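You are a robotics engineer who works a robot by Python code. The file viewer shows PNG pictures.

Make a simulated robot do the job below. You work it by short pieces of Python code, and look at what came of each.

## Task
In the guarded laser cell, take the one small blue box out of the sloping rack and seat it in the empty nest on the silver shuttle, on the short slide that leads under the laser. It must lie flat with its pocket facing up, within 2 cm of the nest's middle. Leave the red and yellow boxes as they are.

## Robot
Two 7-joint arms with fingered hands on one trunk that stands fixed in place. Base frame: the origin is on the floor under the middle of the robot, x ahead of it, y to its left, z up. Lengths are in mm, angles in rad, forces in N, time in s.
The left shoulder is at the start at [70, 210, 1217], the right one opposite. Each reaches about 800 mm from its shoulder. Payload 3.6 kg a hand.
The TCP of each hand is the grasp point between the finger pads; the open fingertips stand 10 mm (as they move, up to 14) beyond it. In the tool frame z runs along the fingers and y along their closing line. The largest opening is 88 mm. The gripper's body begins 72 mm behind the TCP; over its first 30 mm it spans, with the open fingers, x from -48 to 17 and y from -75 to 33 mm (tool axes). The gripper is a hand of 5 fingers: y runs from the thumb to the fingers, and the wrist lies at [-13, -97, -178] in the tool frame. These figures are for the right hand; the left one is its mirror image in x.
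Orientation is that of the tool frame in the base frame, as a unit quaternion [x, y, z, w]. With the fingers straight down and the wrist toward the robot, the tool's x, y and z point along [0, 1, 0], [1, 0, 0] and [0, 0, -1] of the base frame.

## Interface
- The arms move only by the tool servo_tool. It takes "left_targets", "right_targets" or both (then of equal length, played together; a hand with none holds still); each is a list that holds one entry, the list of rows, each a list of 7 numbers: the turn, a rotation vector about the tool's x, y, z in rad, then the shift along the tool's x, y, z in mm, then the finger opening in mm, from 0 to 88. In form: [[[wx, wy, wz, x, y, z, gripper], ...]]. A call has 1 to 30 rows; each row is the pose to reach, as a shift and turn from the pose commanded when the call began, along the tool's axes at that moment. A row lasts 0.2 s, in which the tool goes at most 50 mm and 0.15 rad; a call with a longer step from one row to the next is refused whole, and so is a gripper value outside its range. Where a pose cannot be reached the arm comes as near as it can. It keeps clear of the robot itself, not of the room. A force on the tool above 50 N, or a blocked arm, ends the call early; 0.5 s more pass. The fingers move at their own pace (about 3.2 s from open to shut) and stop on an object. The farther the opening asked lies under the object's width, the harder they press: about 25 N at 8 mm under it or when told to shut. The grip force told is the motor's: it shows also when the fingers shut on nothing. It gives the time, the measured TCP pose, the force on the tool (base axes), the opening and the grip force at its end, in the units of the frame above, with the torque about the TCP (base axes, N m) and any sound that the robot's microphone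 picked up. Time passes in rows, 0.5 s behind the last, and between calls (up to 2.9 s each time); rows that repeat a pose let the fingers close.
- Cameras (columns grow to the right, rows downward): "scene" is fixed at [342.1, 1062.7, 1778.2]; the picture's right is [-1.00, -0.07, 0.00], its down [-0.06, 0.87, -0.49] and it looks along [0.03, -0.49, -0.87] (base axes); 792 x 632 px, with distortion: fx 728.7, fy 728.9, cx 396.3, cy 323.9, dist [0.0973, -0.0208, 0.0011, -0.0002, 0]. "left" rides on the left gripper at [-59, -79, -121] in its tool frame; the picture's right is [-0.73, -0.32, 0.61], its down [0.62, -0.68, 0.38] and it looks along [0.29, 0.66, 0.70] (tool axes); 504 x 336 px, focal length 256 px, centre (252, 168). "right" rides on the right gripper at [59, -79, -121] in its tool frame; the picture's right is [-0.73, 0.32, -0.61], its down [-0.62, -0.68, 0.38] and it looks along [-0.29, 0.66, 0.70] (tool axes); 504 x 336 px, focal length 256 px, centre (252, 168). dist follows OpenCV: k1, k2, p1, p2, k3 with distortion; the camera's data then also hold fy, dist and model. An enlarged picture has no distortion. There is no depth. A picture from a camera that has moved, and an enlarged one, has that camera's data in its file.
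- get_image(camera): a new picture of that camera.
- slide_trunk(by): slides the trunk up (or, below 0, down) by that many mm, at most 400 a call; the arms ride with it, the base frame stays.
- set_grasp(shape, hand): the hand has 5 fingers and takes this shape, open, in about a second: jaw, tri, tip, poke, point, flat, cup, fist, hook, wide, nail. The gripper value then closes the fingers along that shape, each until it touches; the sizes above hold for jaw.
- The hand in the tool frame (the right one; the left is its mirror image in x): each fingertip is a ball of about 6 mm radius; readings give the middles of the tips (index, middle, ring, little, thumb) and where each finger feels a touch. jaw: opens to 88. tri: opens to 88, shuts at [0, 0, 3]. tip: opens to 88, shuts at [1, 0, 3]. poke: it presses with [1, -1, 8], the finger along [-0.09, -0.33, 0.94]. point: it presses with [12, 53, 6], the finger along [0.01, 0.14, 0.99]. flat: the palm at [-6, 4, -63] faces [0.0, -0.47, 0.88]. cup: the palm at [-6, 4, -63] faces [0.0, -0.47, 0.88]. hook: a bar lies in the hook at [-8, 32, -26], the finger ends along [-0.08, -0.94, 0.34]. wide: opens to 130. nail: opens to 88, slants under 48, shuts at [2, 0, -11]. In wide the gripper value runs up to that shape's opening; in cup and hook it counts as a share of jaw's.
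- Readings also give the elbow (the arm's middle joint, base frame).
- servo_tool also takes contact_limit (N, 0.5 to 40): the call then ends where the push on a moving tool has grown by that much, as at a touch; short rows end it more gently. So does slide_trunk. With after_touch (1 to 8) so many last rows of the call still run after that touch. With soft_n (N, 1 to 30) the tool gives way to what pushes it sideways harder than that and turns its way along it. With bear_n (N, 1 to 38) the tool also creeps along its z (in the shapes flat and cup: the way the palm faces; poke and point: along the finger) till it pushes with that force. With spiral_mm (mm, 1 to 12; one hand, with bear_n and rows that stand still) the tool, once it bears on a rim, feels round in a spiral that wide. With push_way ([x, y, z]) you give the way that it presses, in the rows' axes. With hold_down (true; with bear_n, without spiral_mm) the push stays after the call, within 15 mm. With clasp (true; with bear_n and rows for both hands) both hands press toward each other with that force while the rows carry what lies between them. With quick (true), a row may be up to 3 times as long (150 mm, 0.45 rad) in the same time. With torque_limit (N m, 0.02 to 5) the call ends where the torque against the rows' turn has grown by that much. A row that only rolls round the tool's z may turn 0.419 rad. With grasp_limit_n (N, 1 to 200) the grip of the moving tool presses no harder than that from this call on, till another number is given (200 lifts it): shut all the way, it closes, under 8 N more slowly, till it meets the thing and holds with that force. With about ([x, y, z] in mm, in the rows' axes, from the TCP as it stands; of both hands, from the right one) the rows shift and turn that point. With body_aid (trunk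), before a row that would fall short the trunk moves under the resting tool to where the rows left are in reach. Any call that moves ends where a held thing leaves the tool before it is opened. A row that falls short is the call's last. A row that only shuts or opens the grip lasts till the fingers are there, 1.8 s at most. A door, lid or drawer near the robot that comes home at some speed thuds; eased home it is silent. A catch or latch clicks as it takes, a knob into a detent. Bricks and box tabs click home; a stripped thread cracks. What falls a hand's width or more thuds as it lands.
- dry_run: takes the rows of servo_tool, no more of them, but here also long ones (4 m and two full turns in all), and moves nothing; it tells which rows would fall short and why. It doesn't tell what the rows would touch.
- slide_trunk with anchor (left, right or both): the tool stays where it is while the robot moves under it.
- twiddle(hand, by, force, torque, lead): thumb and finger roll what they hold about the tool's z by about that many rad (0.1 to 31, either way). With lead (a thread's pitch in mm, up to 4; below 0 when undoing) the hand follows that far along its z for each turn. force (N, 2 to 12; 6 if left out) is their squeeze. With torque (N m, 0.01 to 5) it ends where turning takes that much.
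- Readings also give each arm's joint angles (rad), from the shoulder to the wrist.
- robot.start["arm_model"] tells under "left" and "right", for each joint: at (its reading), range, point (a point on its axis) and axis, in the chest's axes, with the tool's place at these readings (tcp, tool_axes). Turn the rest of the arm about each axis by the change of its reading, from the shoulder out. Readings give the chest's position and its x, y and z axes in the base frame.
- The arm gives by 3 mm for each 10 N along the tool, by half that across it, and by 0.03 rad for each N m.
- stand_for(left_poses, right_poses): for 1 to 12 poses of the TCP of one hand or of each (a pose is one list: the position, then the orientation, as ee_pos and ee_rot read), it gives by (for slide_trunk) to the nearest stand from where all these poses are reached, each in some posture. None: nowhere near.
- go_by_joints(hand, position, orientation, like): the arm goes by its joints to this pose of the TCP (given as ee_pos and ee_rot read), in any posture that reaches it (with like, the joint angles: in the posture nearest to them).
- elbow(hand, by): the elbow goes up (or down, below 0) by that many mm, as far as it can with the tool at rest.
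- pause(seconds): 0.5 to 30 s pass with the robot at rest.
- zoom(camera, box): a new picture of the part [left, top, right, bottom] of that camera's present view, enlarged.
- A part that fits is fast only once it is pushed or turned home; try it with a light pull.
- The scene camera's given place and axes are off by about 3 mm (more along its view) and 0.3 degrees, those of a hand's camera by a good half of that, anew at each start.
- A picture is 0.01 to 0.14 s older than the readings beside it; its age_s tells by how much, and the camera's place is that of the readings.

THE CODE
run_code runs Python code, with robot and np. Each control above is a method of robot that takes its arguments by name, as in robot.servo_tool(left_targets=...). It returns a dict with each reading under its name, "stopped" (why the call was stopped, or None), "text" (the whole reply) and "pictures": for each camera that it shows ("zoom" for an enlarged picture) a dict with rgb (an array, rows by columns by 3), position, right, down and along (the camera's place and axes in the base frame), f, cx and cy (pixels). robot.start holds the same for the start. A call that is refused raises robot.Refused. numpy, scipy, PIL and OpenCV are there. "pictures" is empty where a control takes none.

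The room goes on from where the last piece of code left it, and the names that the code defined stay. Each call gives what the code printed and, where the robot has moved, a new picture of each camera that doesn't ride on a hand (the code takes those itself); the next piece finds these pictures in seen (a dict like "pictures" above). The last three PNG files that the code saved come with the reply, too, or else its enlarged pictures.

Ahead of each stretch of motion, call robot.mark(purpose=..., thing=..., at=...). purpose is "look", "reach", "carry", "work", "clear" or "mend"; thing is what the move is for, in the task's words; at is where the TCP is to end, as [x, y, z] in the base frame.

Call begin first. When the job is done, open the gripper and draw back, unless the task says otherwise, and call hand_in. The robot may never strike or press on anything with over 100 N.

Request:
begin()

```text
The code runs in /workdir/runs/start0.
time_s: 0.0
left_ee_pos: [363.5, 411.4, 1181.3]
left_ee_rot: [0.707, 0.707, 0.001, 0.001]
left_ft_force: [0.8, -0.5, 0.0]
left_wrist_torque: [-0.01, -0.01, 0.05]
left_gripper_width: 87.5
left_grip_force: 0.1
left_shape: jaw
left_fingertips: [[-5.3, 49.9, 2.3], [9.1, 50.1, 2.6], [22.8, 50.3, 0.1], [36.1, 47.9, -15.8], [-0.2, -50.1, 1.6]]
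left_joint angles: [0.848, 2.103, -0.569, 2.208, 1.841, -1.016, 0.354]
left_elbow: [-21.8, 483.1, 1326.8]
right_ee_pos: [498.8, 38.1, 1149.0]
right_ee_rot: [0.707, 0.707, 0.001, -0.001]
right_ft_force: [0.4, -0.8, 0.3]
right_wrist_torque: [-0.01, -0.01, -0.01]
right_gripper_width: 87.7
right_grip_force: 0.0
right_shape: jaw
right_fingertips: [[5.3, 49.7, 1.8], [-9.2, 50.7, 3.1], [-23.4, 50.0, 0.6], [-36.0, 48.5, -15.9], [-0.4, -49.5, 0.8]]
right_joint angles: [2.039, 0.265, -1.728, 1.792, 1.354, -1.41, 1.56]
right_elbow: [343.3, -260.6, 1349.6]
trunk travel left (down, up): [-753.0, 187.0]
chest position: [2.5, 0.9, 1217.2]
chest axes: [[1.0, 0.0004, -0.0019], [-0.0004, 1.0, -0.0015], [0.0019, 0.0015, 1.0]]
at 0 s; pictures: scene
```

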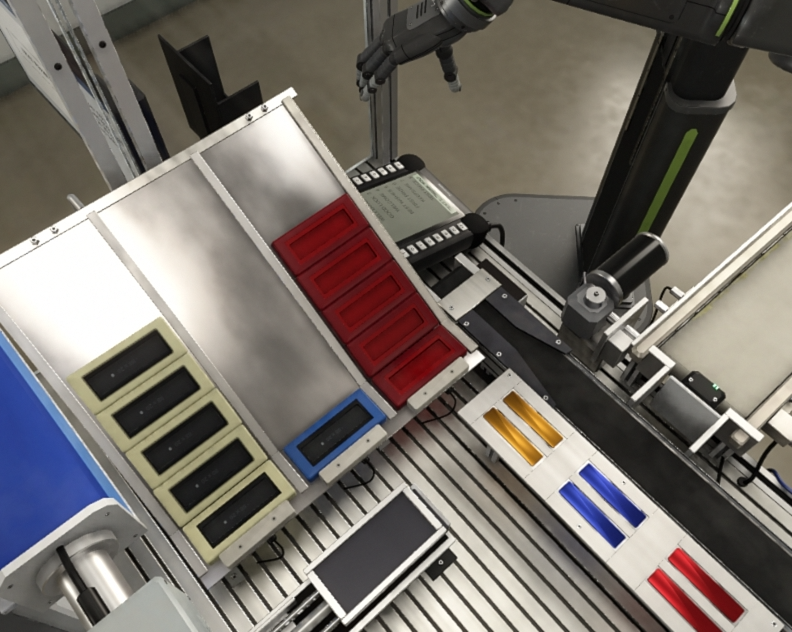

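```python
import numpy as np, json
from PIL import Image
s=robot.start
for k,v in s.items():
    if k not in('pictures','text'): print(k,v)
p=s['pictures']['scene']
print({k:v for k,v in p.items() if k!='rgb'})
l=robot.get_image(camera='left'); r=robot.get_image(camera='right')
Image.fromarray(l['pictures']['left']['rgb']).resize((1008,672)).save('l.png')
Image.fromarray(r['pictures']['right']['rgb']).resize((1008,672)).save('r.png')
print({k:v for k,v in l['pictures']['left'].items() if k!='rgb'})
z=robot.zoom(camera='scene',box=[250,370,500,632])
print({k:v for k,v in z['pictures']['zoom'].items() if k!='rgb'})
Image.fromarray(z['pictures']['zoom']['rgb']).save('z.png')
```

```text
stopped None
time_s 0.0
left_ee_pos [363.5, 411.4, 1181.3]
left_ee_rot [0.707, 0.707, 0.001, 0.001]
left_ft_force [0.8, -0.5, 0.0]
left_wrist_torque [-0.01, -0.01, 0.05]
left_gripper_width 87.5
left_grip_force 0.1
left_shape jaw
left_fingertips [[-5.3, 49.9, 2.3], [9.1, 50.1, 2.6], [22.8, 50.3, 0.1], [36.1, 47.9, -15.8], [-0.2, -50.1, 1.6]]
left_joint angles [0.848, 2.103, -0.569, 2.208, 1.841, -1.016, 0.354]
left_elbow [-21.8, 483.1, 1326.8]
right_ee_pos [498.8, 38.1, 1149.0]
right_ee_rot [0.707, 0.707, 0.001, -0.001]
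right_ft_force [0.4, -0.8, 0.3]
right_wrist_torque [-0.01, -0.01, -0.01]
right_gripper_width 87.7
right_grip_force 0.0
right_shape jaw
right_fingertips [[5.3, 49.7, 1.8], [-9.2, 50.7, 3.1], [-23.4, 50.0, 0.6], [-36.0, 48.5, -15.9], [-0.4, -49.5, 0.8]]
right_joint angles [2.039, 0.265, -1.728, 1.792, 1.354, -1.41, 1.56]
right_elbow [343.3, -260.6, 1349.6]
trunk travel left (down, up) [-753.0, 187.0]
chest position [2.5, 0.9, 1217.2]
chest axes [[1.0, 0.0004, -0.0019], [-0.0004, 1.0, -0.0015], [0.0019, 0.0015, 1.0]]
arm_model {'left': {'at': [0.84823, 2.10277, -0.56985, 2.20837, 1.84062, -1.01526, 0.35465], 'range': [[-1.15192, 2.96706], [-0.40143, 2.56563], [-2.56563, 2.56563], [0.03491, 2.51327], [-2.86234, 2.86234], [-1.41372, 1.41372], [-3.00197, 3.00197]], 'point': [[67.7, 140.5, 0.5], [67.7, 208.4, 0.6], [32.7, 287.7, 31.5], [-22.8, 480.6, 113.2], [72.8, 478.2, 132.5], [261.8, 420.1, 144.8], [295.1, 420.3, 101.0]], 'axis': [[0.0, -1.0, -0.0015], [0.6599, -0.0011, 0.7514], [0.3811, -0.8613, -0.336], [0.1893, 0.4284, -0.8835], [-0.954, 0.2932, -0.0622], [-0.2745, -0.938, -0.2119], [-0.6055, -0.0026, 0.7958]], 'slides': [False, False, False, False, False, False, False], 'tcp': [359.5, 408.0, -32.6], 'tool_axes': [[-0.002, 1.0, 0.0017], [1.0, 0.002, 0.0047], [0.0047, 0.0017, -1.0]]}, 'right': {'at': [2.03942, 0.26442, -1.7284, 1.79263, 1.35455, -1.41092, 1.5612], 'range': [[-1.15192, 2.96706], [-0.40143, 2.56563], [-2.56563, 2.56563], [0.03491, 2.51327], [-2.86234, 2.86234], [-1.41372, 1.41372], [-3.00197, 3.00197]], 'point': [[67.7, -144.2, 0.1], [67.7, -212.1, 0.0], [146.9, -236.2, 40.2], [340.4, -264.8, 133.4], [376.5, -174.1, 134.8], [397.3, 21.5, 111.6], [430.5, 21.7, 67.8]], 'axis': [[0.0, -1.0, -0.0015], [0.4533, 0.0013, -0.8914], [0.8604, -0.262, 0.4372], [-0.4111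, 0.1501, 0.8991], [0.1046, 0.9876, -0.1171], [0.7963, -0.0127, 0.6048], [0.6049, 0.0026, -0.7963]], 'slides': [False, False, False, False, False, False, False], 'tcp': [494.8, 34.7, -65.8], 'tool_axes': [[0.0008, 1.0, 0.0039], [1.0, -0.0008, 0.0038], [0.0038, 0.0039, -1.0]]}}
{'position': array([ 342.1, 1062.7, 1778.2]), 'right': array([-0.9978, -0.0669,  0.    ]), 'down': array([-0.0582,  0.8674, -0.4941]), 'along': array([ 0.0331, -0.493 , -0.8694]), 'f': 728.7, 'cx': 396.3, 'cy': 323.9, 'fy': 728.9, 'dist': array([ 0.0973, -0.0208,  0.0011, -0.0002,  0.    ]), 'model': 'radial', 'age_s': 0.061}
{'position': array([ 282.6,  352.5, 1302.4]), 'right': array([-0.3217, -0.7265, -0.6073]), 'down': array([-0.6814,  0.6229, -0.3843]), 'along': array([ 0.6574,  0.2903, -0.6953]), 'f': 255.8, 'cx': 252.0, 'cy': 168.0, 'age_s': 0.033}
{'position': array([ 342.1, 1062.7, 1778.2]), 'right': array([-0.9978, -0.0669,  0.    ]), 'down': array([-0.0582,  0.8674, -0.4941]), 'along': array([ 0.0331, -0.493 , -0.8694]), 'f': 1794.2, 'cx': 447.8, 'cy': -113.1, 'age_s': 0.061}
at 0 s; pictures: l.png, r.png, z.png
```

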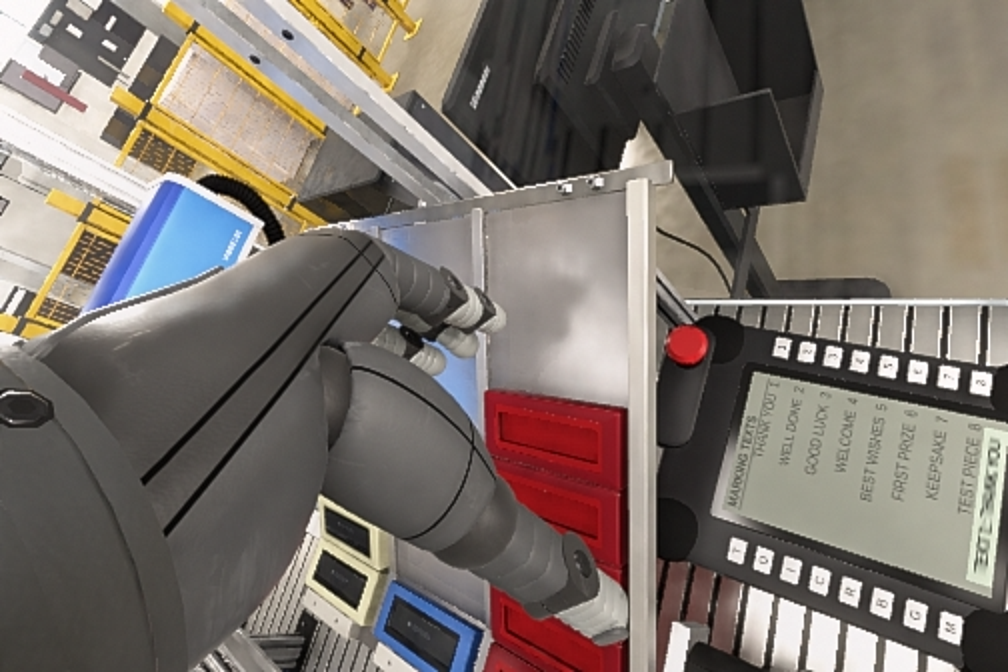

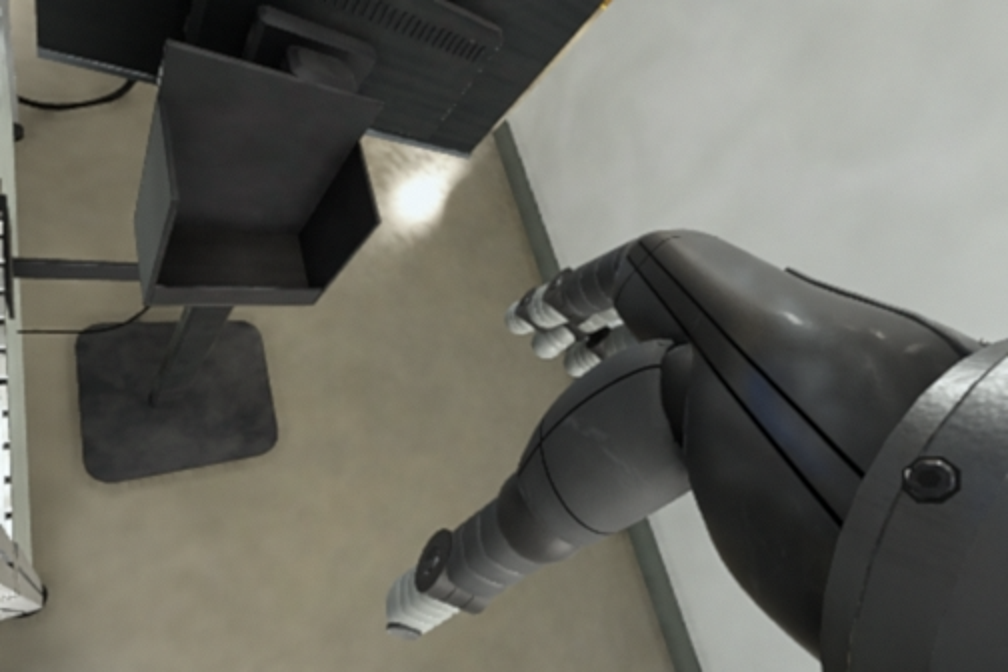

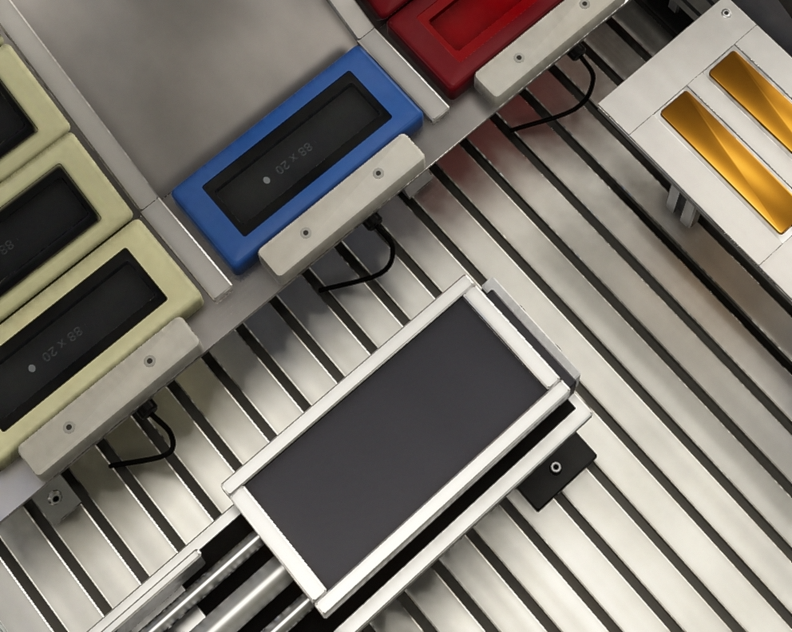

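```python
Z={}
def zoom(name,cam,box):
    z=robot.zoom(camera=cam,box=box)['pictures']['zoom']; Z[name]=z
    Image.fromarray(z['rgb']).save(name+'.png'); print(name,z['rgb'].shape,z['f'],z['cx'],z['cy']); return z
zoom('sb','scene',[270,375,410,495])
zoom('lb','left',[150,256,270,336])
zoom('sn','scene',[290,475,470,632])
L0=l['pictures']['left']; S0=s['pictures']['scene']
```

```text
sb (632, 792, 3) 3868.1 693.4 -270.2
lb (336, 504, 3) 1074.3 428.4 -369.6
sn (632, 792, 3) 3018.8 462.8 -621.7
at 0 s; pictures: sb.png, lb.png, sn.png
```

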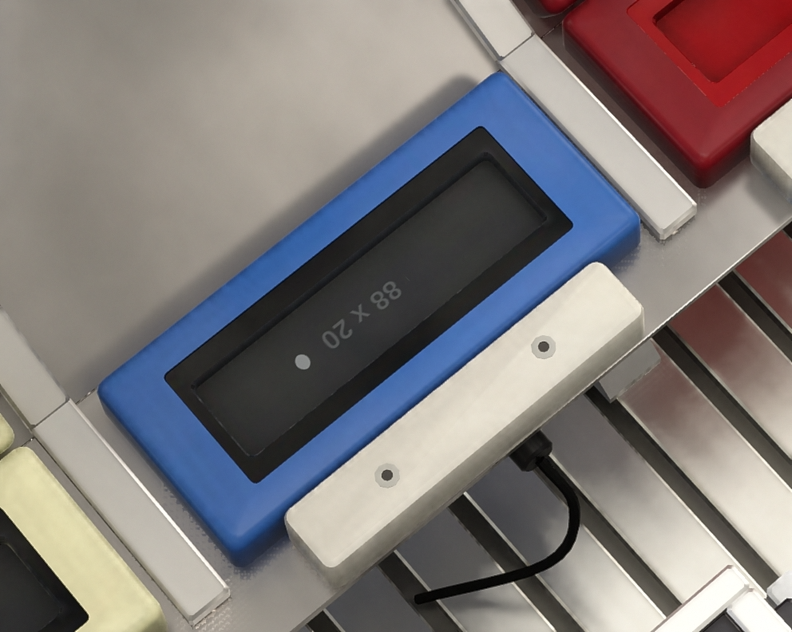

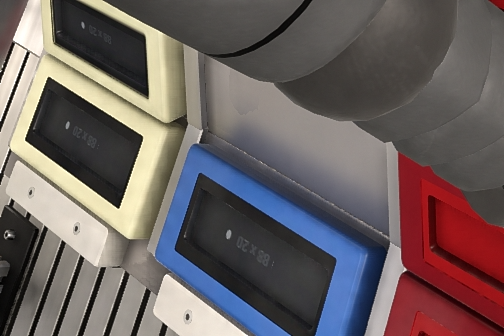

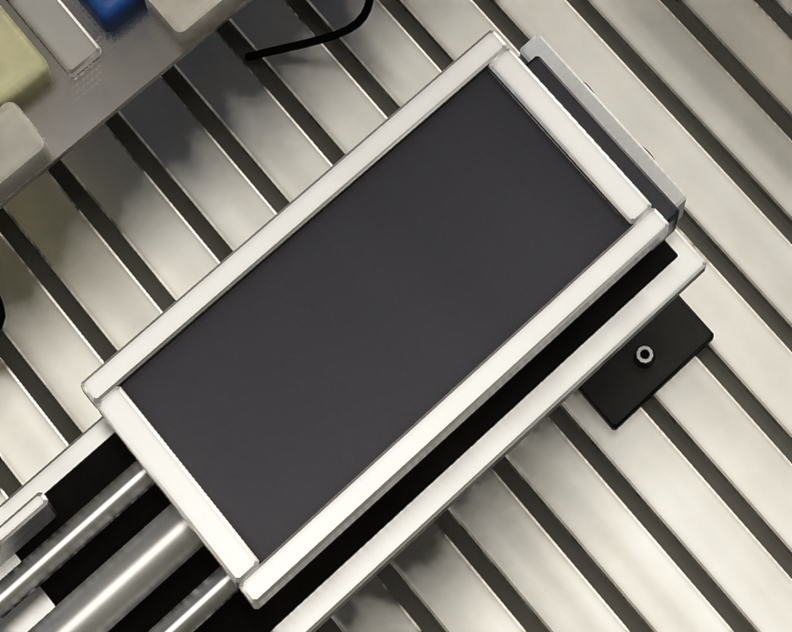

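```python
import cv2
def ray(c,u,v):
    if 'dist' in c and c.get('dist') is not None:
        K=np.array([[c['f'],0,c['cx']],[0,c.get('fy',c['f']),c['cy']],[0,0,1]])
        x,y=cv2.undistortPoints(np.array([[[u,v]]],float),K,np.array(c['dist'],float))[0,0]
    else:
        x=(u-c['cx'])/c['f']; y=(v-c['cy'])/c['f']
    d=np.array(c['along'])+x*np.array(c['right'])+y*np.array(c['down'])
    return np.array(c['position'],float),d/np.linalg.norm(d)
def tri(*rs):
    A=np.zeros((3,3));b=np.zeros(3)
    for o,d in rs:
        M=np.eye(3)-np.outer(d,d);A+=M;b+=M@o
    p=np.linalg.solve(A,b)
    return p,[round(float(np.linalg.norm(np.cross(p-o,d))),2) for o,d in rs]
def proj(c,P):
    P=np.atleast_2d(P)-np.array(c['position'])
    x=P@c['right']/(P@c['along']); y=P@c['down']/(P@c['along'])
    if 'dist' in c and c.get('dist') is not None:
        k1,k2,p1,p2,k3=c['dist']; r2=x*x+y*y; q=1+k1*r2+k2*r2*r2
        x,y=x*q+2*p1*x*y+p2*(r2+2*x*x), y*q+p1*(r2+2*y*y)+2*p2*x*y
    return np.stack([c['cx']+c['f']*x,c['cy']+c.get('fy',c['f'])*y],1)
def onplane(r,p0,n):
    o,d=r; n=np.array(n,float); return o+d*((np.array(p0)-o)@n)/(d@n)
np.set_printoptions(precision=3,suppress=True)
pts={'A':((164,377),(199,173)),'B':((483,126),(337,258)),'D':((255,483),(175,249)),'dot':((303,361),(229,234)),'scr':((387,475),(188,317))}
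P={}
for k,(a,b) in pts.items():
    P[k],e=tri(ray(Z['sb'],*a),ray(Z['lb'],*b)); print(k,P[k],e)
print(np.linalg.norm(P['A']-P['B']),np.linalg.norm(P['A']-P['D']))
Image.fromarray(Z['lb']['rgb']).resize((1512,1008),Image.BICUBIC).save('lb3.png')
zoom('l2','left',[60,256,180,336]); Image.fromarray(Z['l2']['rgb']).resize((1008,672),Image.BICUBIC).save('l2.png')
zoom('s2','scene',[0,330,380,632])
```

```text
A [486.395 752.187 902.906] [2.78, 2.78]
B [417.163 682.142 902.572] [2.46, 2.46]
D [461.663 776.481 902.727] [2.74, 2.74]
dot [454.468 744.353 898.694] [2.76, 2.76]
scr [430.731 773.004 904.58 ] [2.81, 2.81]
98.48595168424241 34.66875180869633
l2 (336, 504, 3) 1074.3 806.4 -369.6
s2 (632, 792, 3) 1551.7 824.2 -12.3
at 0 s; pictures: lb3.png, l2.png, s2.png
```

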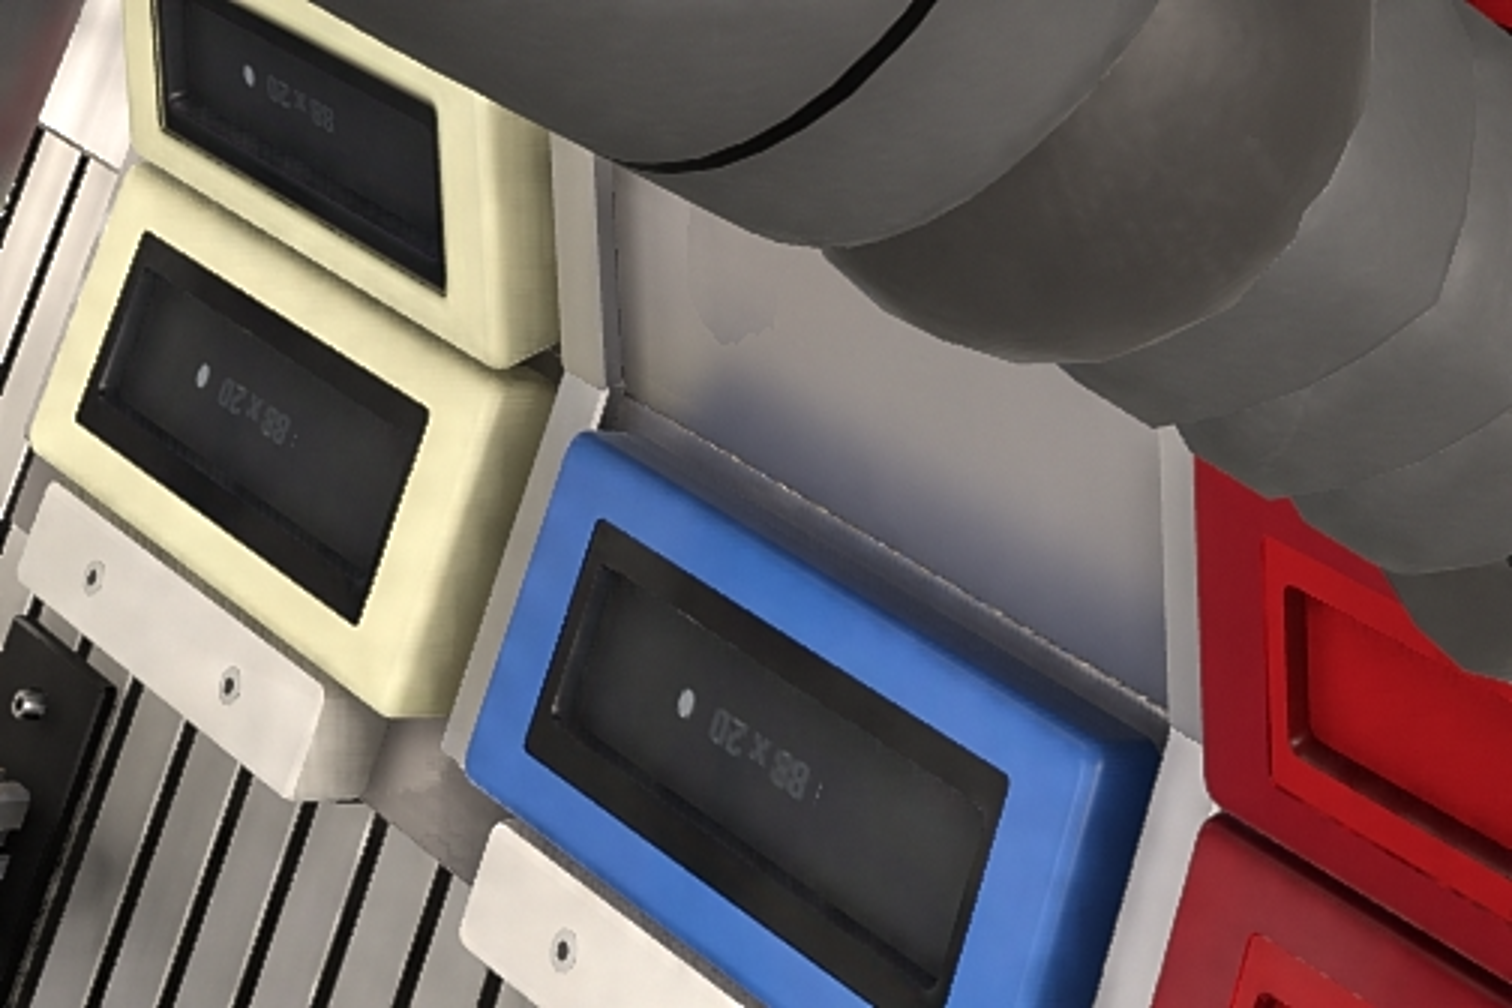

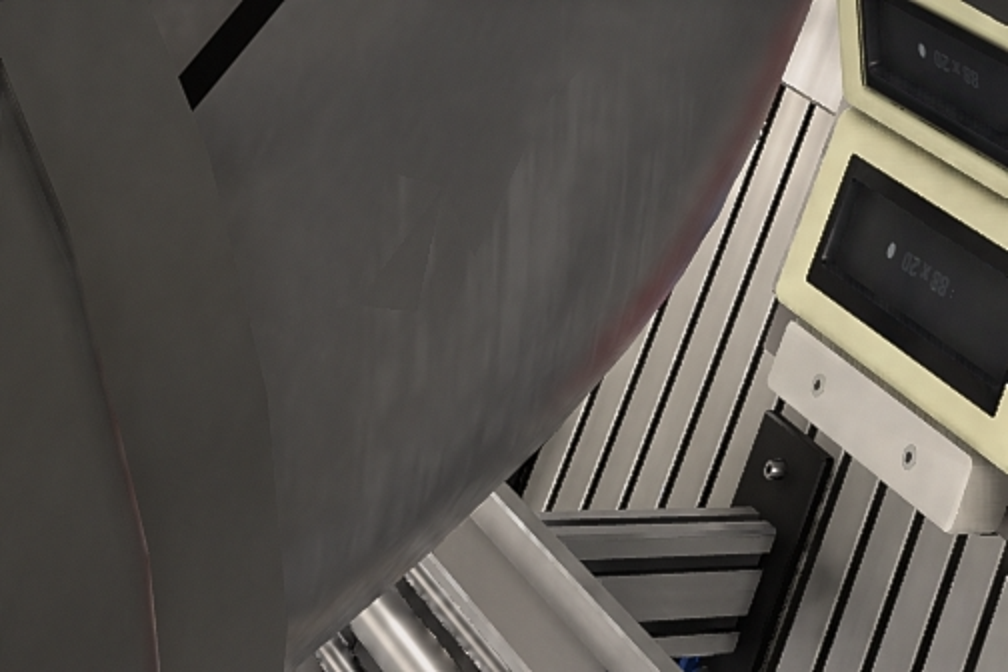

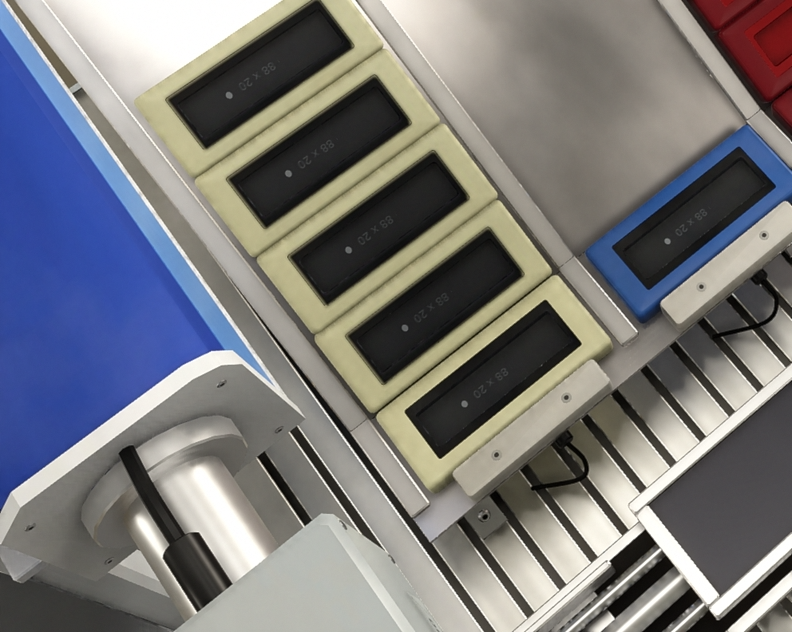

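```python
zoom('sb1','scene',[270,410,350,490])
zoom('sb2','scene',[330,375,410,455])
zoom('lb1','left',[180,280,264,336]); Image.fromarray(Z['lb1']['rgb']).resize((1512,1008),Image.BICUBIC).save('lb1.png')
```

```text
sb1 (632, 792, 3) 5804.2 1080.0 -682.6
sb2 (632, 792, 3) 5792.4 604.5 -405.8
lb1 (336, 504, 3) 1534.7 432.0 -672.0
at 0 s; pictures: sb1.png, sb2.png, lb1.png
```

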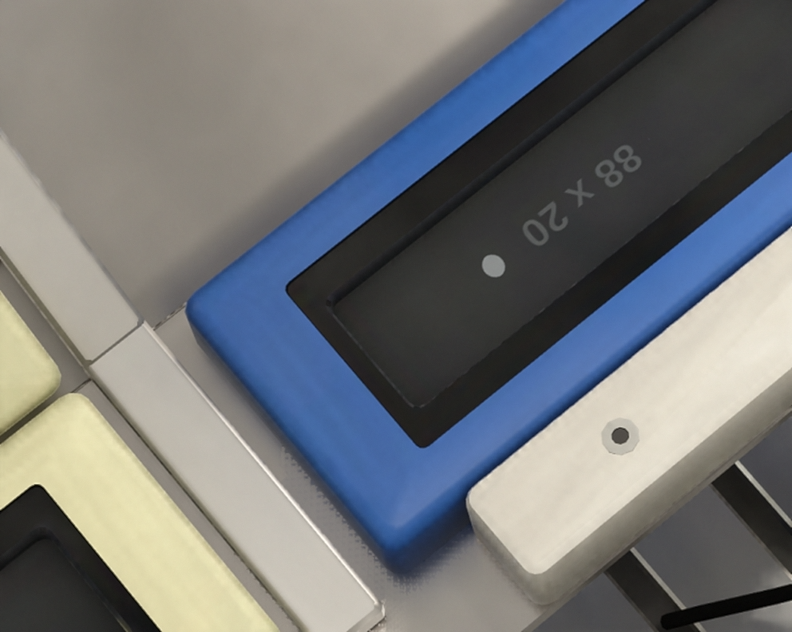

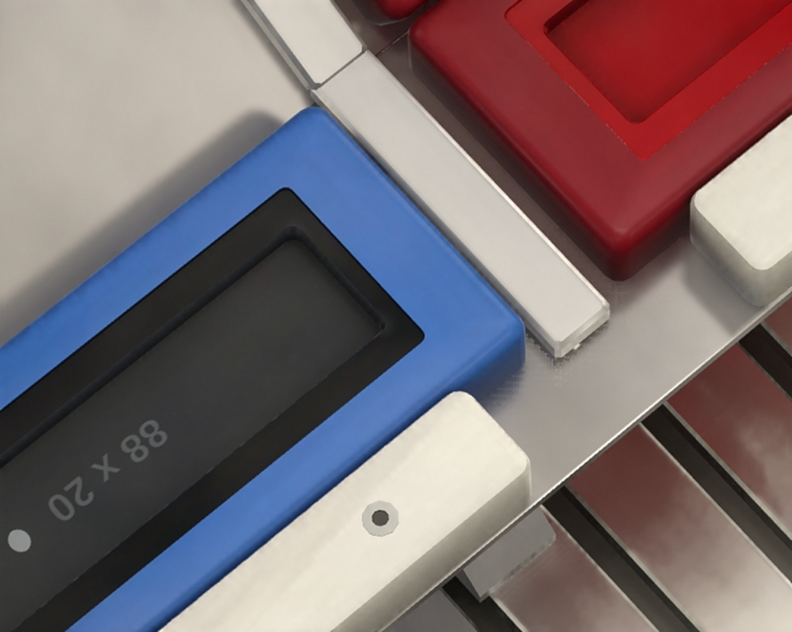

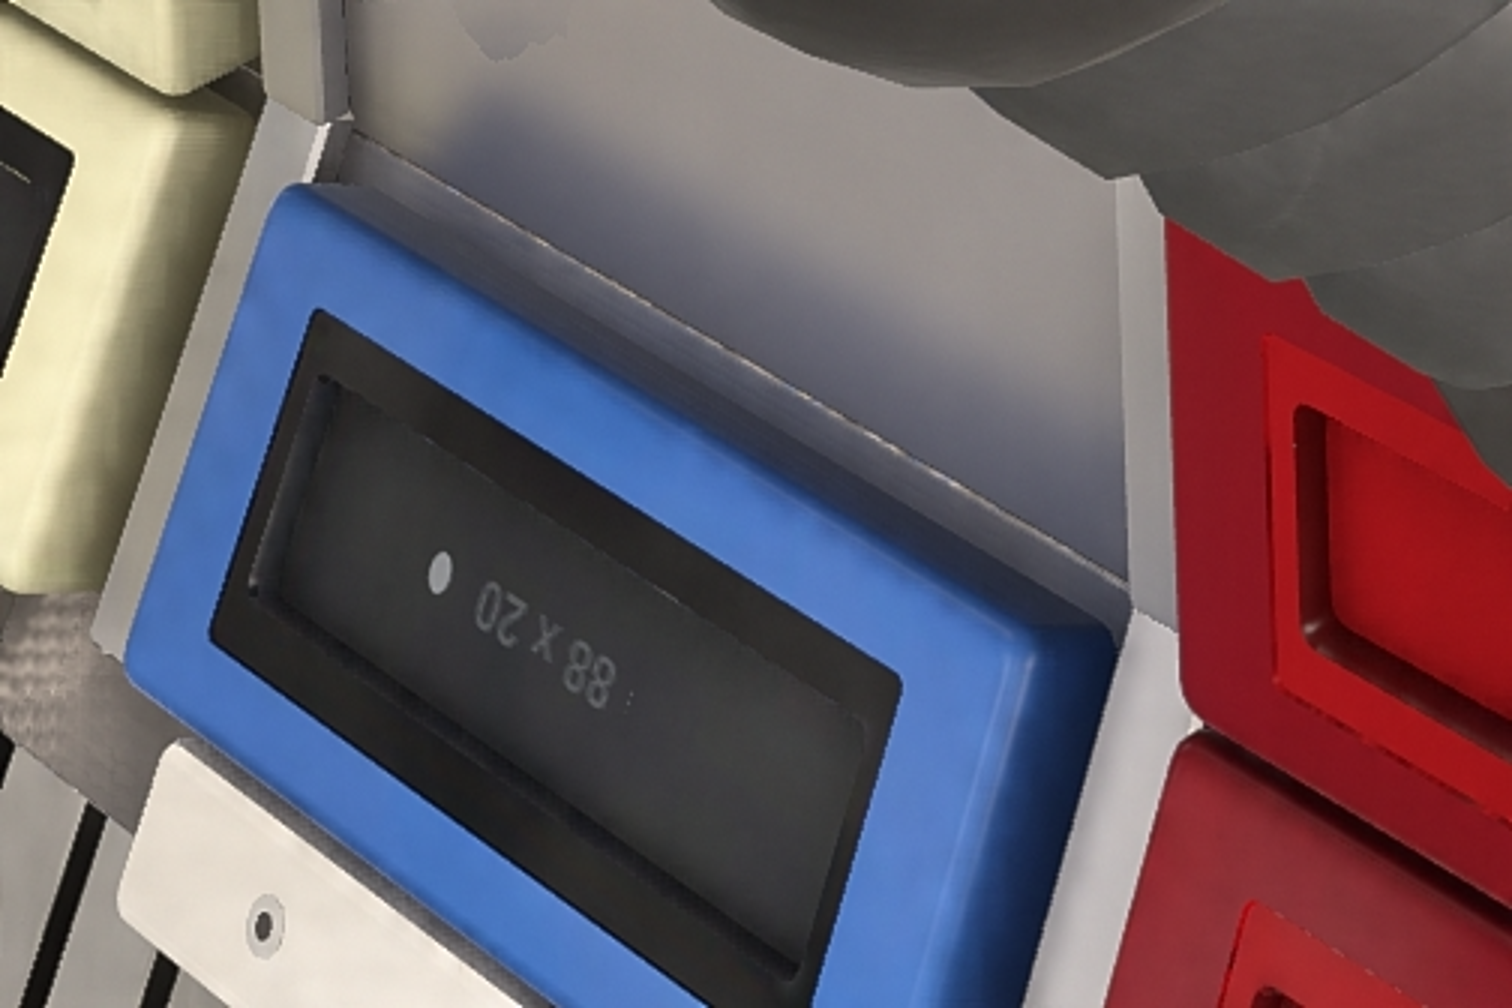

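```python
def T(a,pa,b,pb,sc=1): 
    return tri(ray(Z[a],*pa),ray(Z[b],(pb[0]+.5)/sc-.5,(pb[1]+.5)/sc-.5))
u=P['A']-P['B'];u[2]=0;u/=np.linalg.norm(u); v=np.array([-u[1],u[0],0]); w=np.array([0,0,1.])
O=(P['B']+P['D'])/2; O[2]=0
print(np.degrees(np.arctan2(u[1],u[0])),O)
def cell(p): p=np.array(p)-O; return np.array([p@u,p@v,p[2]])
def base(c): return O+c[0]*u+c[1]*v+c[2]*w
for n,a,pa,b,pb in [
 ('A','sb1',(286,289),'lb1',(316,308)),
 ('D','sb1',(422,449),'lb1',(208,638)),
 ('B','sb2',(287,186),'lb1',(904,680)),
 ('dot','sb1',(493,265),'lb1',(440,573)),
 ('screw','sb1',(620,436),'lb1',(264,926)),
 ('stopcorner in','sb1',(466,493),'lb1',(172,738)),
 ('stopcorner out','sb1',(535,578),'lb1',(115,910)),
 ('far rail kink in','sb1',(143,322),'lb1',(330,122)),
 ('far rail kink out','sb1',(90,363),'lb1',(268,96)),
 ('far floor kink','sb1',(157,329),'lb1',(352,130)),
 ('near rail kink in','sb2',(314,90),'lb1',(1134,607)),
 ('far rail end out','sb',(195,617),'lb1',(92,635)),
 ('red2 insert corner','sb2',(505,14),'lb1',(1252,902)),
 ]:
    p,e=T(a,pa,b,pb,3); print(n,cell(p),e)
def rect(c,z,ur,vr,sc=5,name='rect.png',grid=10):
    us=np.arange(ur[0],ur[1],1/sc); vs=np.arange(vr[1],vr[0],-1/sc)
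    U,V=np.meshgrid(us,vs)
    Pw=O+U.reshape(-1,1)*u+V.reshape(-1,1)*v+z*w
    q=proj(c,Pw).astype(np.float32)
    im=cv2.remap(c['rgb'],q[:,0].reshape(U.shape),q[:,1].reshape(U.shape),cv2.INTER_CUBIC)
    im=np.ascontiguousarray(im); ov=im.copy()
    for a in range(int(np.ceil(ur[0]/grid))*grid,int(ur[1]),grid):
        x=int(round((a-ur[0])*sc)); cv2.line(ov,(x,0),(x,im.shape[0]),(0,255,0),1)
    for b in range(int(np.ceil(vr[0]/grid))*grid,int(vr[1]),grid):
        y=int(round((vr[1]-b)*sc)); cv2.line(ov,(0,y),(im.shape[1],y),(0,255,0),1)
    im=cv2.addWeighted(im,.75,ov,.25,0)
    for a in range(int(np.ceil(ur[0]/grid/2))*grid*2,int(ur[1]),grid*2):
        cv2.putText(im,str(a),(int((a-ur[0])*sc)+2,12),0,.45,(255,0,255),1)
    for b in range(int(np.ceil(vr[0]/grid/2))*grid*2,int(vr[1]),grid*2):
        cv2.putText(im,str(b),(2,int((vr[1]-b)*sc)-2),0,.45,(255,0,255),1)
    Image.fromarray(im).save(name); return im
rect(Z['sb'],902.7,(-90,90),(-60,70),6,'r1.png')
rect(Z['lb'],902.7,(-90,90),(-60,70),6,'r2.png')
rect(S0,902.7,(-400,400),(-400,300),1.3,'r3.png',50)
```

```text
45.334298696285224 [439.413 729.311   0.   ]
A [ 49.316 -17.468 902.593] [2.65, 2.65]
D [ 49.366  17.578 902.927] [2.76, 2.76]
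B [-49.199 -17.298 902.918] [2.9, 2.9]
dot [ 21.459  -0.044 898.895] [2.85, 2.85]
screw [ 25.133  36.898 904.81 ] [2.71, 2.71]
stopcorner in [ 48.813  27.861 903.92 ] [2.63, 2.63]
stopcorner out [ 49.18   45.531 903.88 ] [2.72, 2.72]
far rail kink in [ 68.418 -32.156 891.798] [2.66, 2.66]
far rail kink out [ 78.971 -31.672 893.134] [2.74, 2.74]
far floor kink [ 67.297 -31.337 888.694] [2.21, 2.21]
near rail kink in [-66.528 -31.124 892.764] [3.28, 3.28]
far rail end out [ 78.709  29.62  892.838] [2.07, 2.07]
red2 insert corner [-96.629 -17.06  903.018] [3.02, 3.02]
at 0 s; pictures: r1.png, r2.png, r3.png
```

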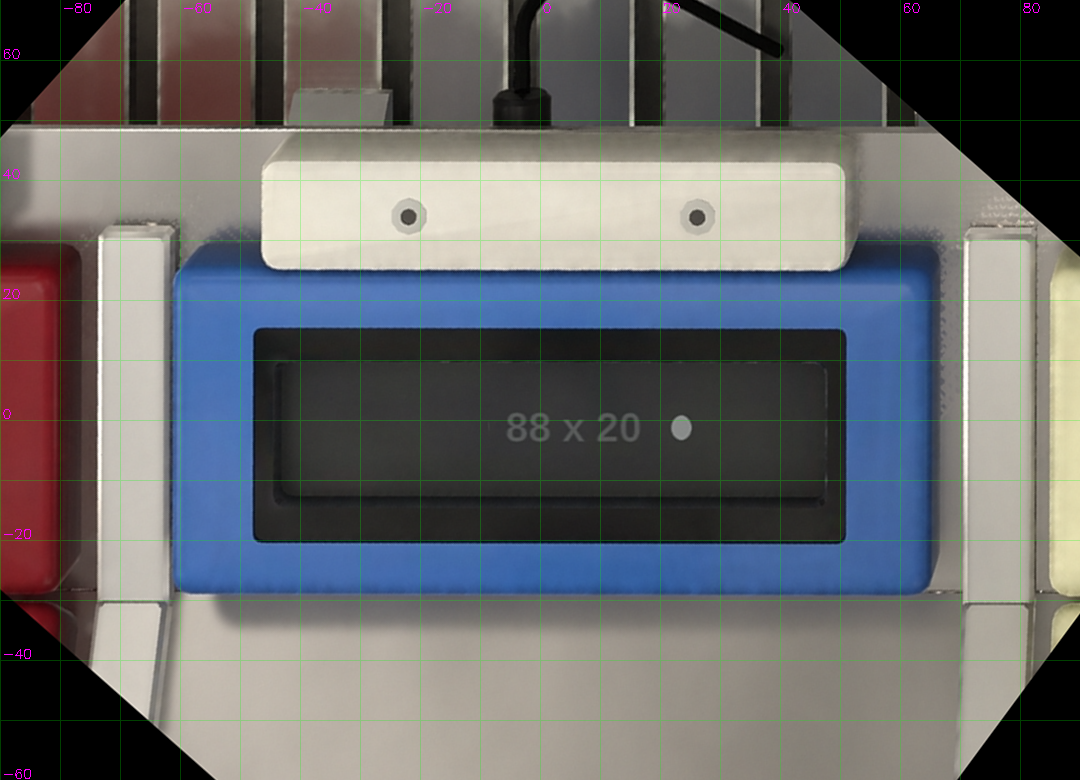

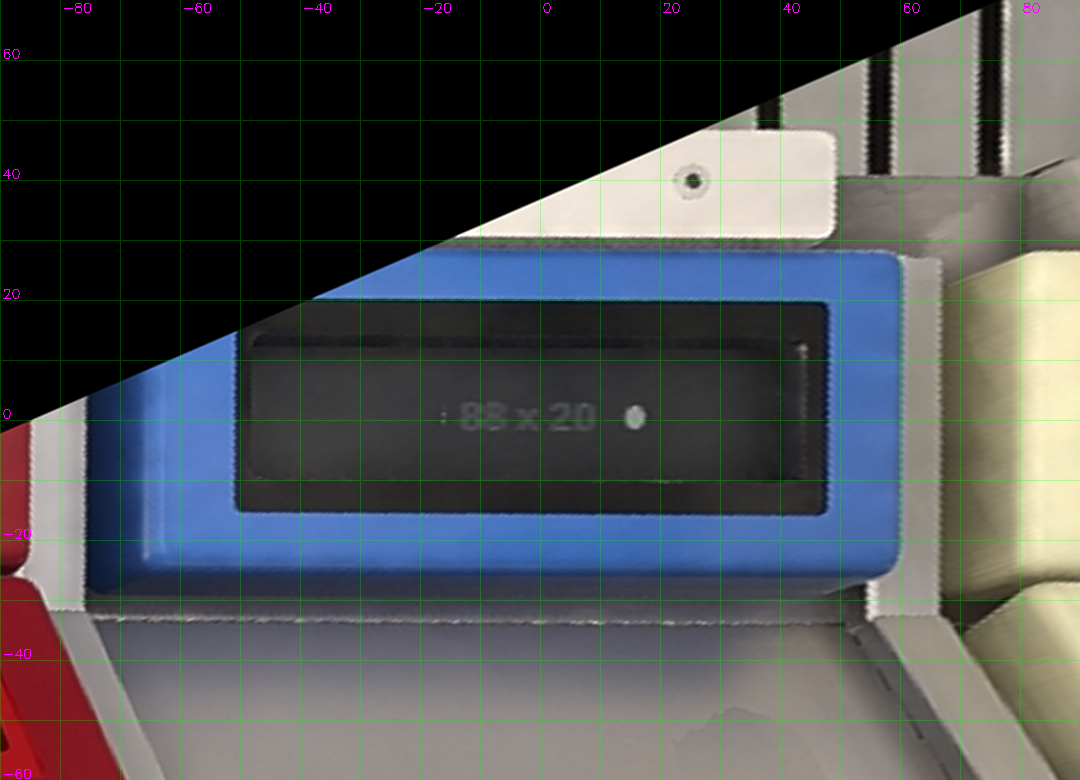

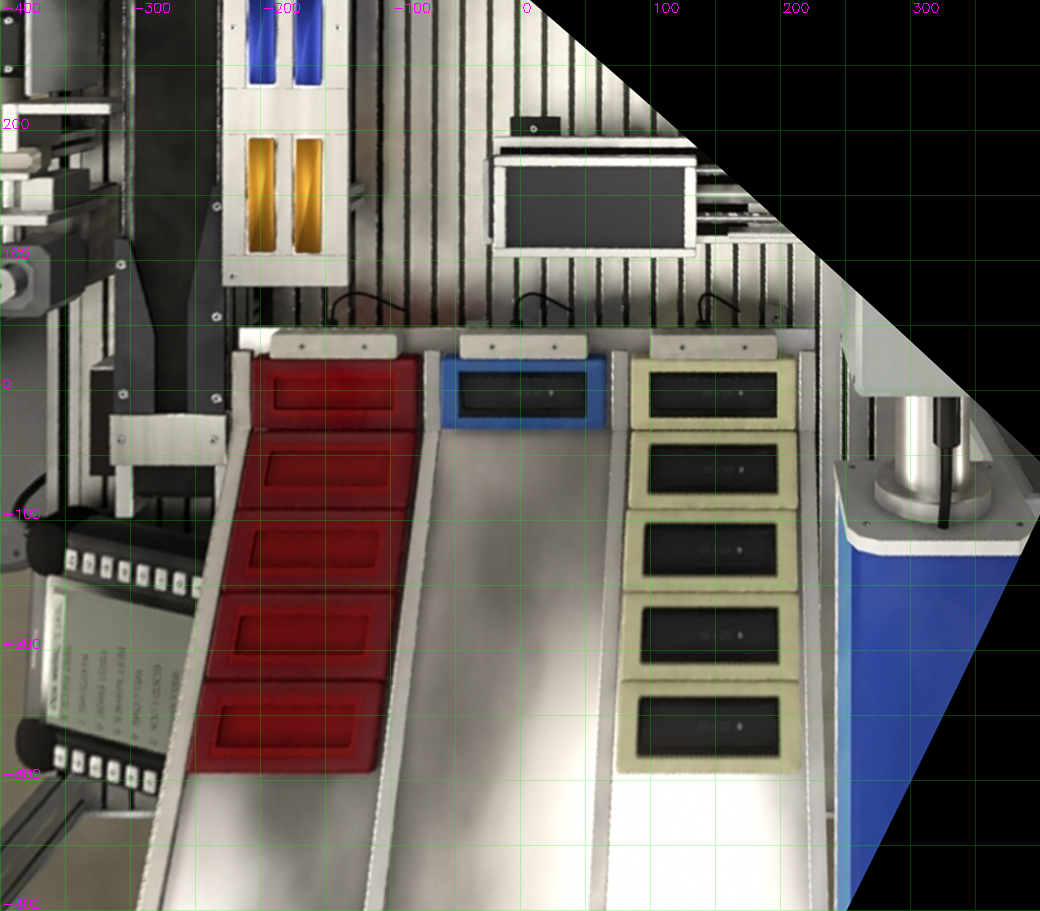

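```python
zoom('sn1','scene',[285,560,375,632])
zoom('sn2','scene',[385,475,475,565])
zoom('l3','left',[80,290,149,336]); Image.fromarray(Z['l3']['rgb']).resize((1008,672),Image.BICUBIC).save('l3.png')
```

```text
sn1 (632, 792, 3) 6484.8 978.0 -2067.5
sn2 (632, 792, 3) 5224.8 155.6 -1076.6
l3 (336, 504, 3) 1868.3 1256.3 -891.1
at 0 s; pictures: sn1.png, sn2.png, l3.png
```

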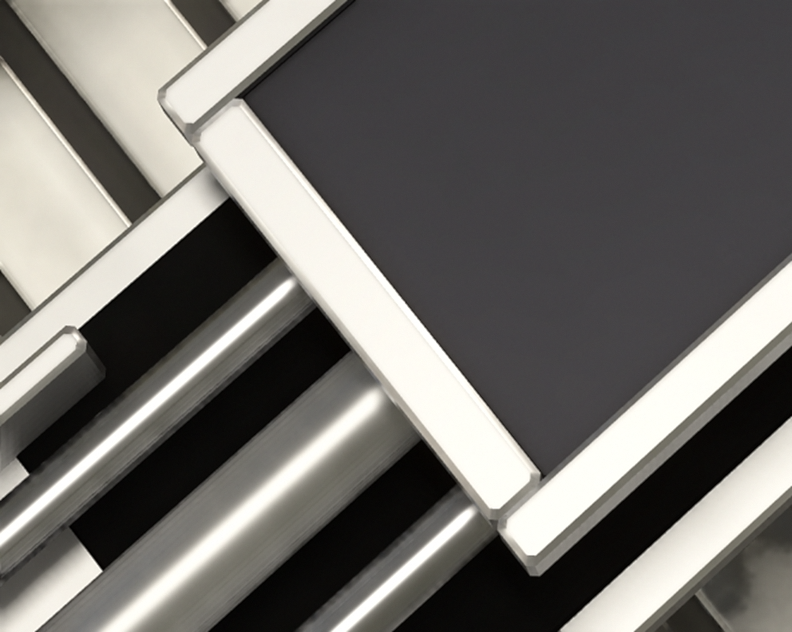

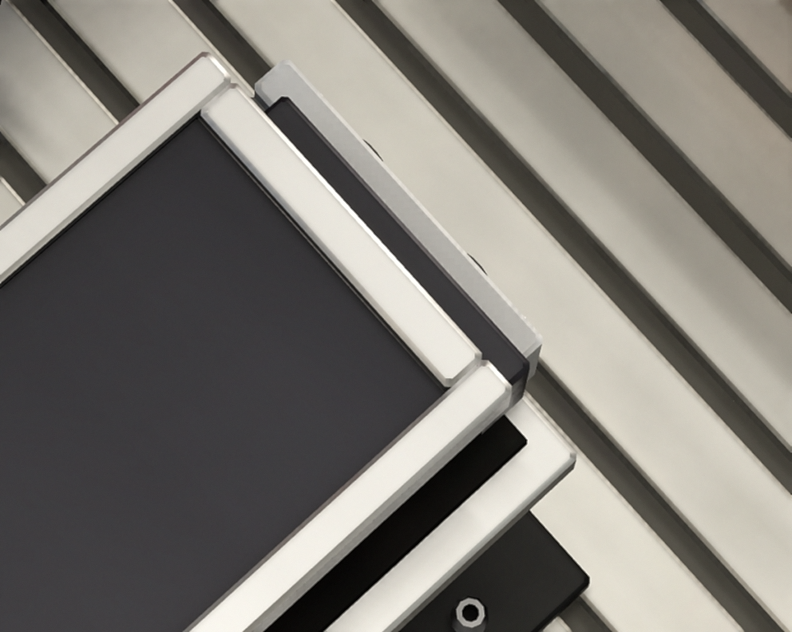

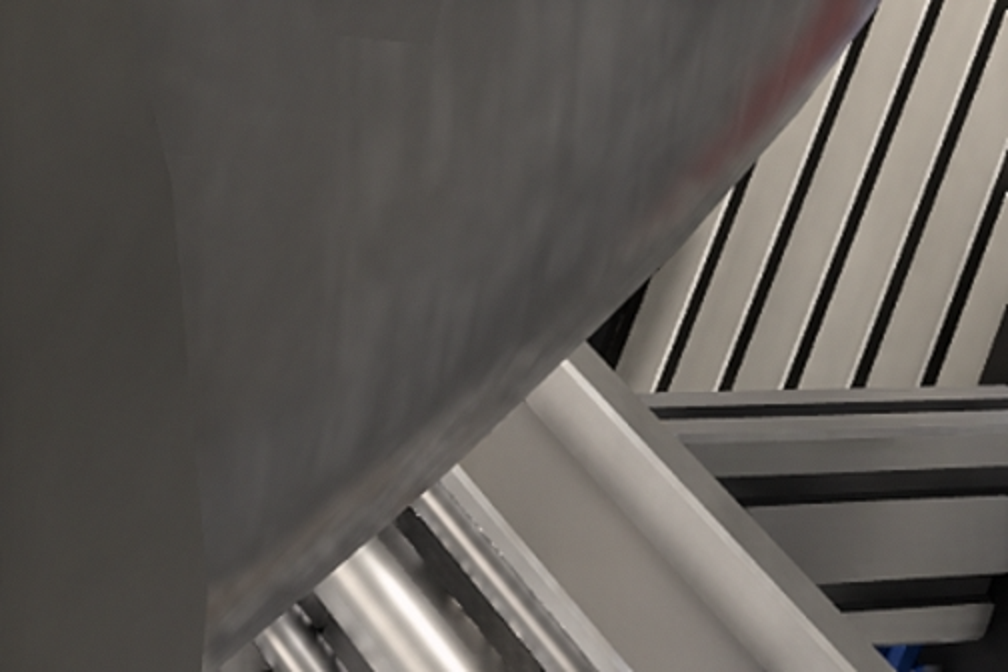

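```python
from scipy.spatial.transform import Rotation as Rot
def cr(r): 
    o,d=r; return cell(o),np.array([d@u,d@v,d[2]])
def vz(r1,r2):
    o1,d1=cr(r1);o2,d2=cr(r2)
    t=np.linalg.solve(np.array([d1[1:],-d2[1:]]).T,(o2-o1)[1:]); return o1+t[0]*d1,o2+t[1]*d2
print('mid rod',vz(ray(Z['sn1'],300,478),ray(Z['l3'],385/2,612/2)))
print('rod1',vz(ray(Z['sn1'],150,415),ray(Z['l3'],490/2,580/2)))
print('rod2',vz(ray(Z['sn1'],420,570),ray(Z['l3'],295/2,645/2)))
print('guard top',vz(ray(Z['sn1'],40,375),ray(Z['l3'],530/2,560/2)))
for zz in (890,900,910,920,930):
    c=[cell(onplane(ray(Z[a],*p),[0,0,zz],w)) for a,p in [('sn1',(243,98)),('sn1',(541,480)),('sn2',(200,112)),('sn2',(447,388))]]
    c=np.array(c);print(zz,c.mean(0),c[:2,0].mean()-c[2:,0].mean(),c[1::2,1].mean()-c[::2,1].mean())
print(c)
def Rt(th,yaw=0,pitch=0):
    th=np.radians(th)
    z=u*np.sin(th)-w*np.cos(th); y=v; x=np.cross(y,z)
    return Rot.from_rotvec(w*np.radians(yaw))*Rot.from_rotvec(u*np.radians(pitch))*Rot.from_matrix(np.array([x,y,z]).T)
def pose(c,R): return list(map(float,base(c)))+list(map(float,R.as_quat()))
for th in (0,10,15,20,25,30,40):
    r1=robot.stand_for(left_poses=[pose([-56,0,900],Rt(th))])
    r2=robot.stand_for(left_poses=[pose([4,142,925],Rt(th))])
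    print(th,r1['text'],'|',r2['text'])
```

```text
mid rod (array([150.282, 156.065, 924.753]), array([299.11 , 156.065, 924.753]))
rod1 (array([159.669, 138.205, 926.127]), array([268.699, 138.205, 926.127]))
rod2 (array([145.8  , 173.798, 922.273]), array([328.091, 173.798, 922.273]))
guard top (array([167.043, 126.67 , 932.143]), array([249.068, 126.67 , 932.143]))
890 [ 55.783 139.377 890.   ] 140.53473143533571 62.901491971256576
900 [ 57.054 141.226 900.   ] 138.95248946916442 62.19330133883979
910 [ 58.326 143.074 910.   ] 137.37024750299307 61.485110706423114
920 [ 59.597 144.923 920.   ] 135.78800553682174 60.776920074006355
930 [ 60.868 146.772 930.   ] 134.20576357065042 60.06872944158948
[[127.604 116.805 930.   ]
 [128.339 176.794 930.   ]
 [ -6.406 116.67  930.   ]
 [ -6.063 176.818 930.   ]]
0 by: -100.0 | by: None
10 by: -100.0 | by: None
15 by: -100.0 | by: None
20 by: -100.0 | by: None
25 by: -100.0 | by: -100.0
30 by: -100.0 | by: -100.0
40 by: -100.0 | by: -100.0
at 0 s; pictures: scene
```

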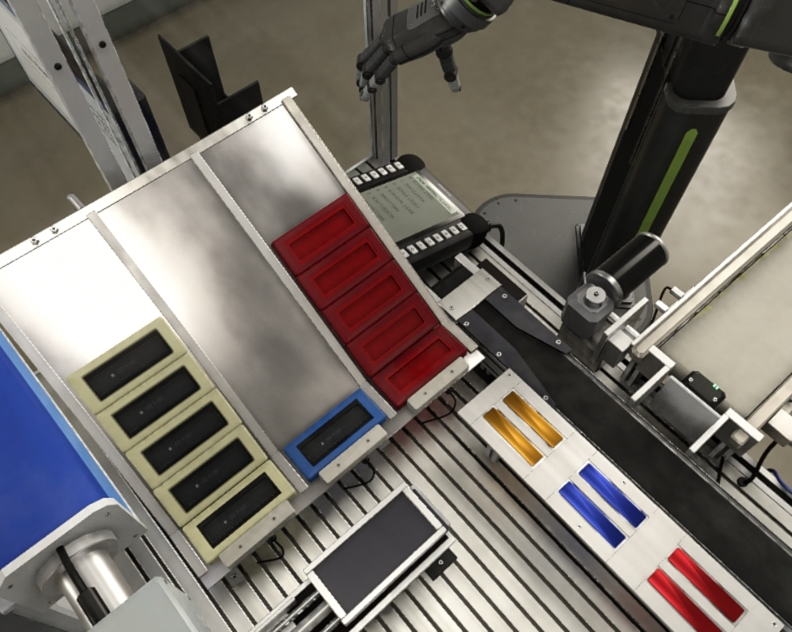

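```python
for th in (22,25,28,31,35):
    out=[]
    for pitch in (0,4,8):
        r2=robot.stand_for(left_poses=[pose([7.5,150.5,962],Rt(th,0,pitch))]); out.append(r2['text'])
    print(th,out)
def Rw(phi):
    phi=np.radians(phi); z=v*np.sin(phi)-w*np.cos(phi); y=u; x=np.cross(y,z); return Rot.from_matrix(np.array([x,y,z]).T)
for phi in (0,20,35,50): print('wide',phi,robot.stand_for(left_poses=[pose([63,150.5,950],Rw(phi))])['text'])
for th in (30,45,60):
    R=Rt(th)*Rot.from_rotvec([0,0,np.pi]); print('flip',th,robot.stand_for(left_poses=[pose([7.5,150.5,962],R)])['text'])
zoom('sh','scene',[340,0,520,130])
```

```text
22 ['by: None', 'by: None', 'by: None']
25 ['by: None', 'by: -100.0', 'by: -100.0']
28 ['by: -100.0', 'by: -100.0', 'by: -100.0']
31 ['by: -100.0', 'by: -100.0', 'by: -100.0']
35 ['by: -100.0', 'by: -100.0', 'by: -100.0']
wide 0 by: None
wide 20 by: None
wide 35 by: None
wide 50 by: None
flip 30 by: None
flip 45 by: None
flip 60 by: None
sh (632, 792, 3) 3232.2 247.8 1418.4
at 0 s; pictures: scene, sh.png
```

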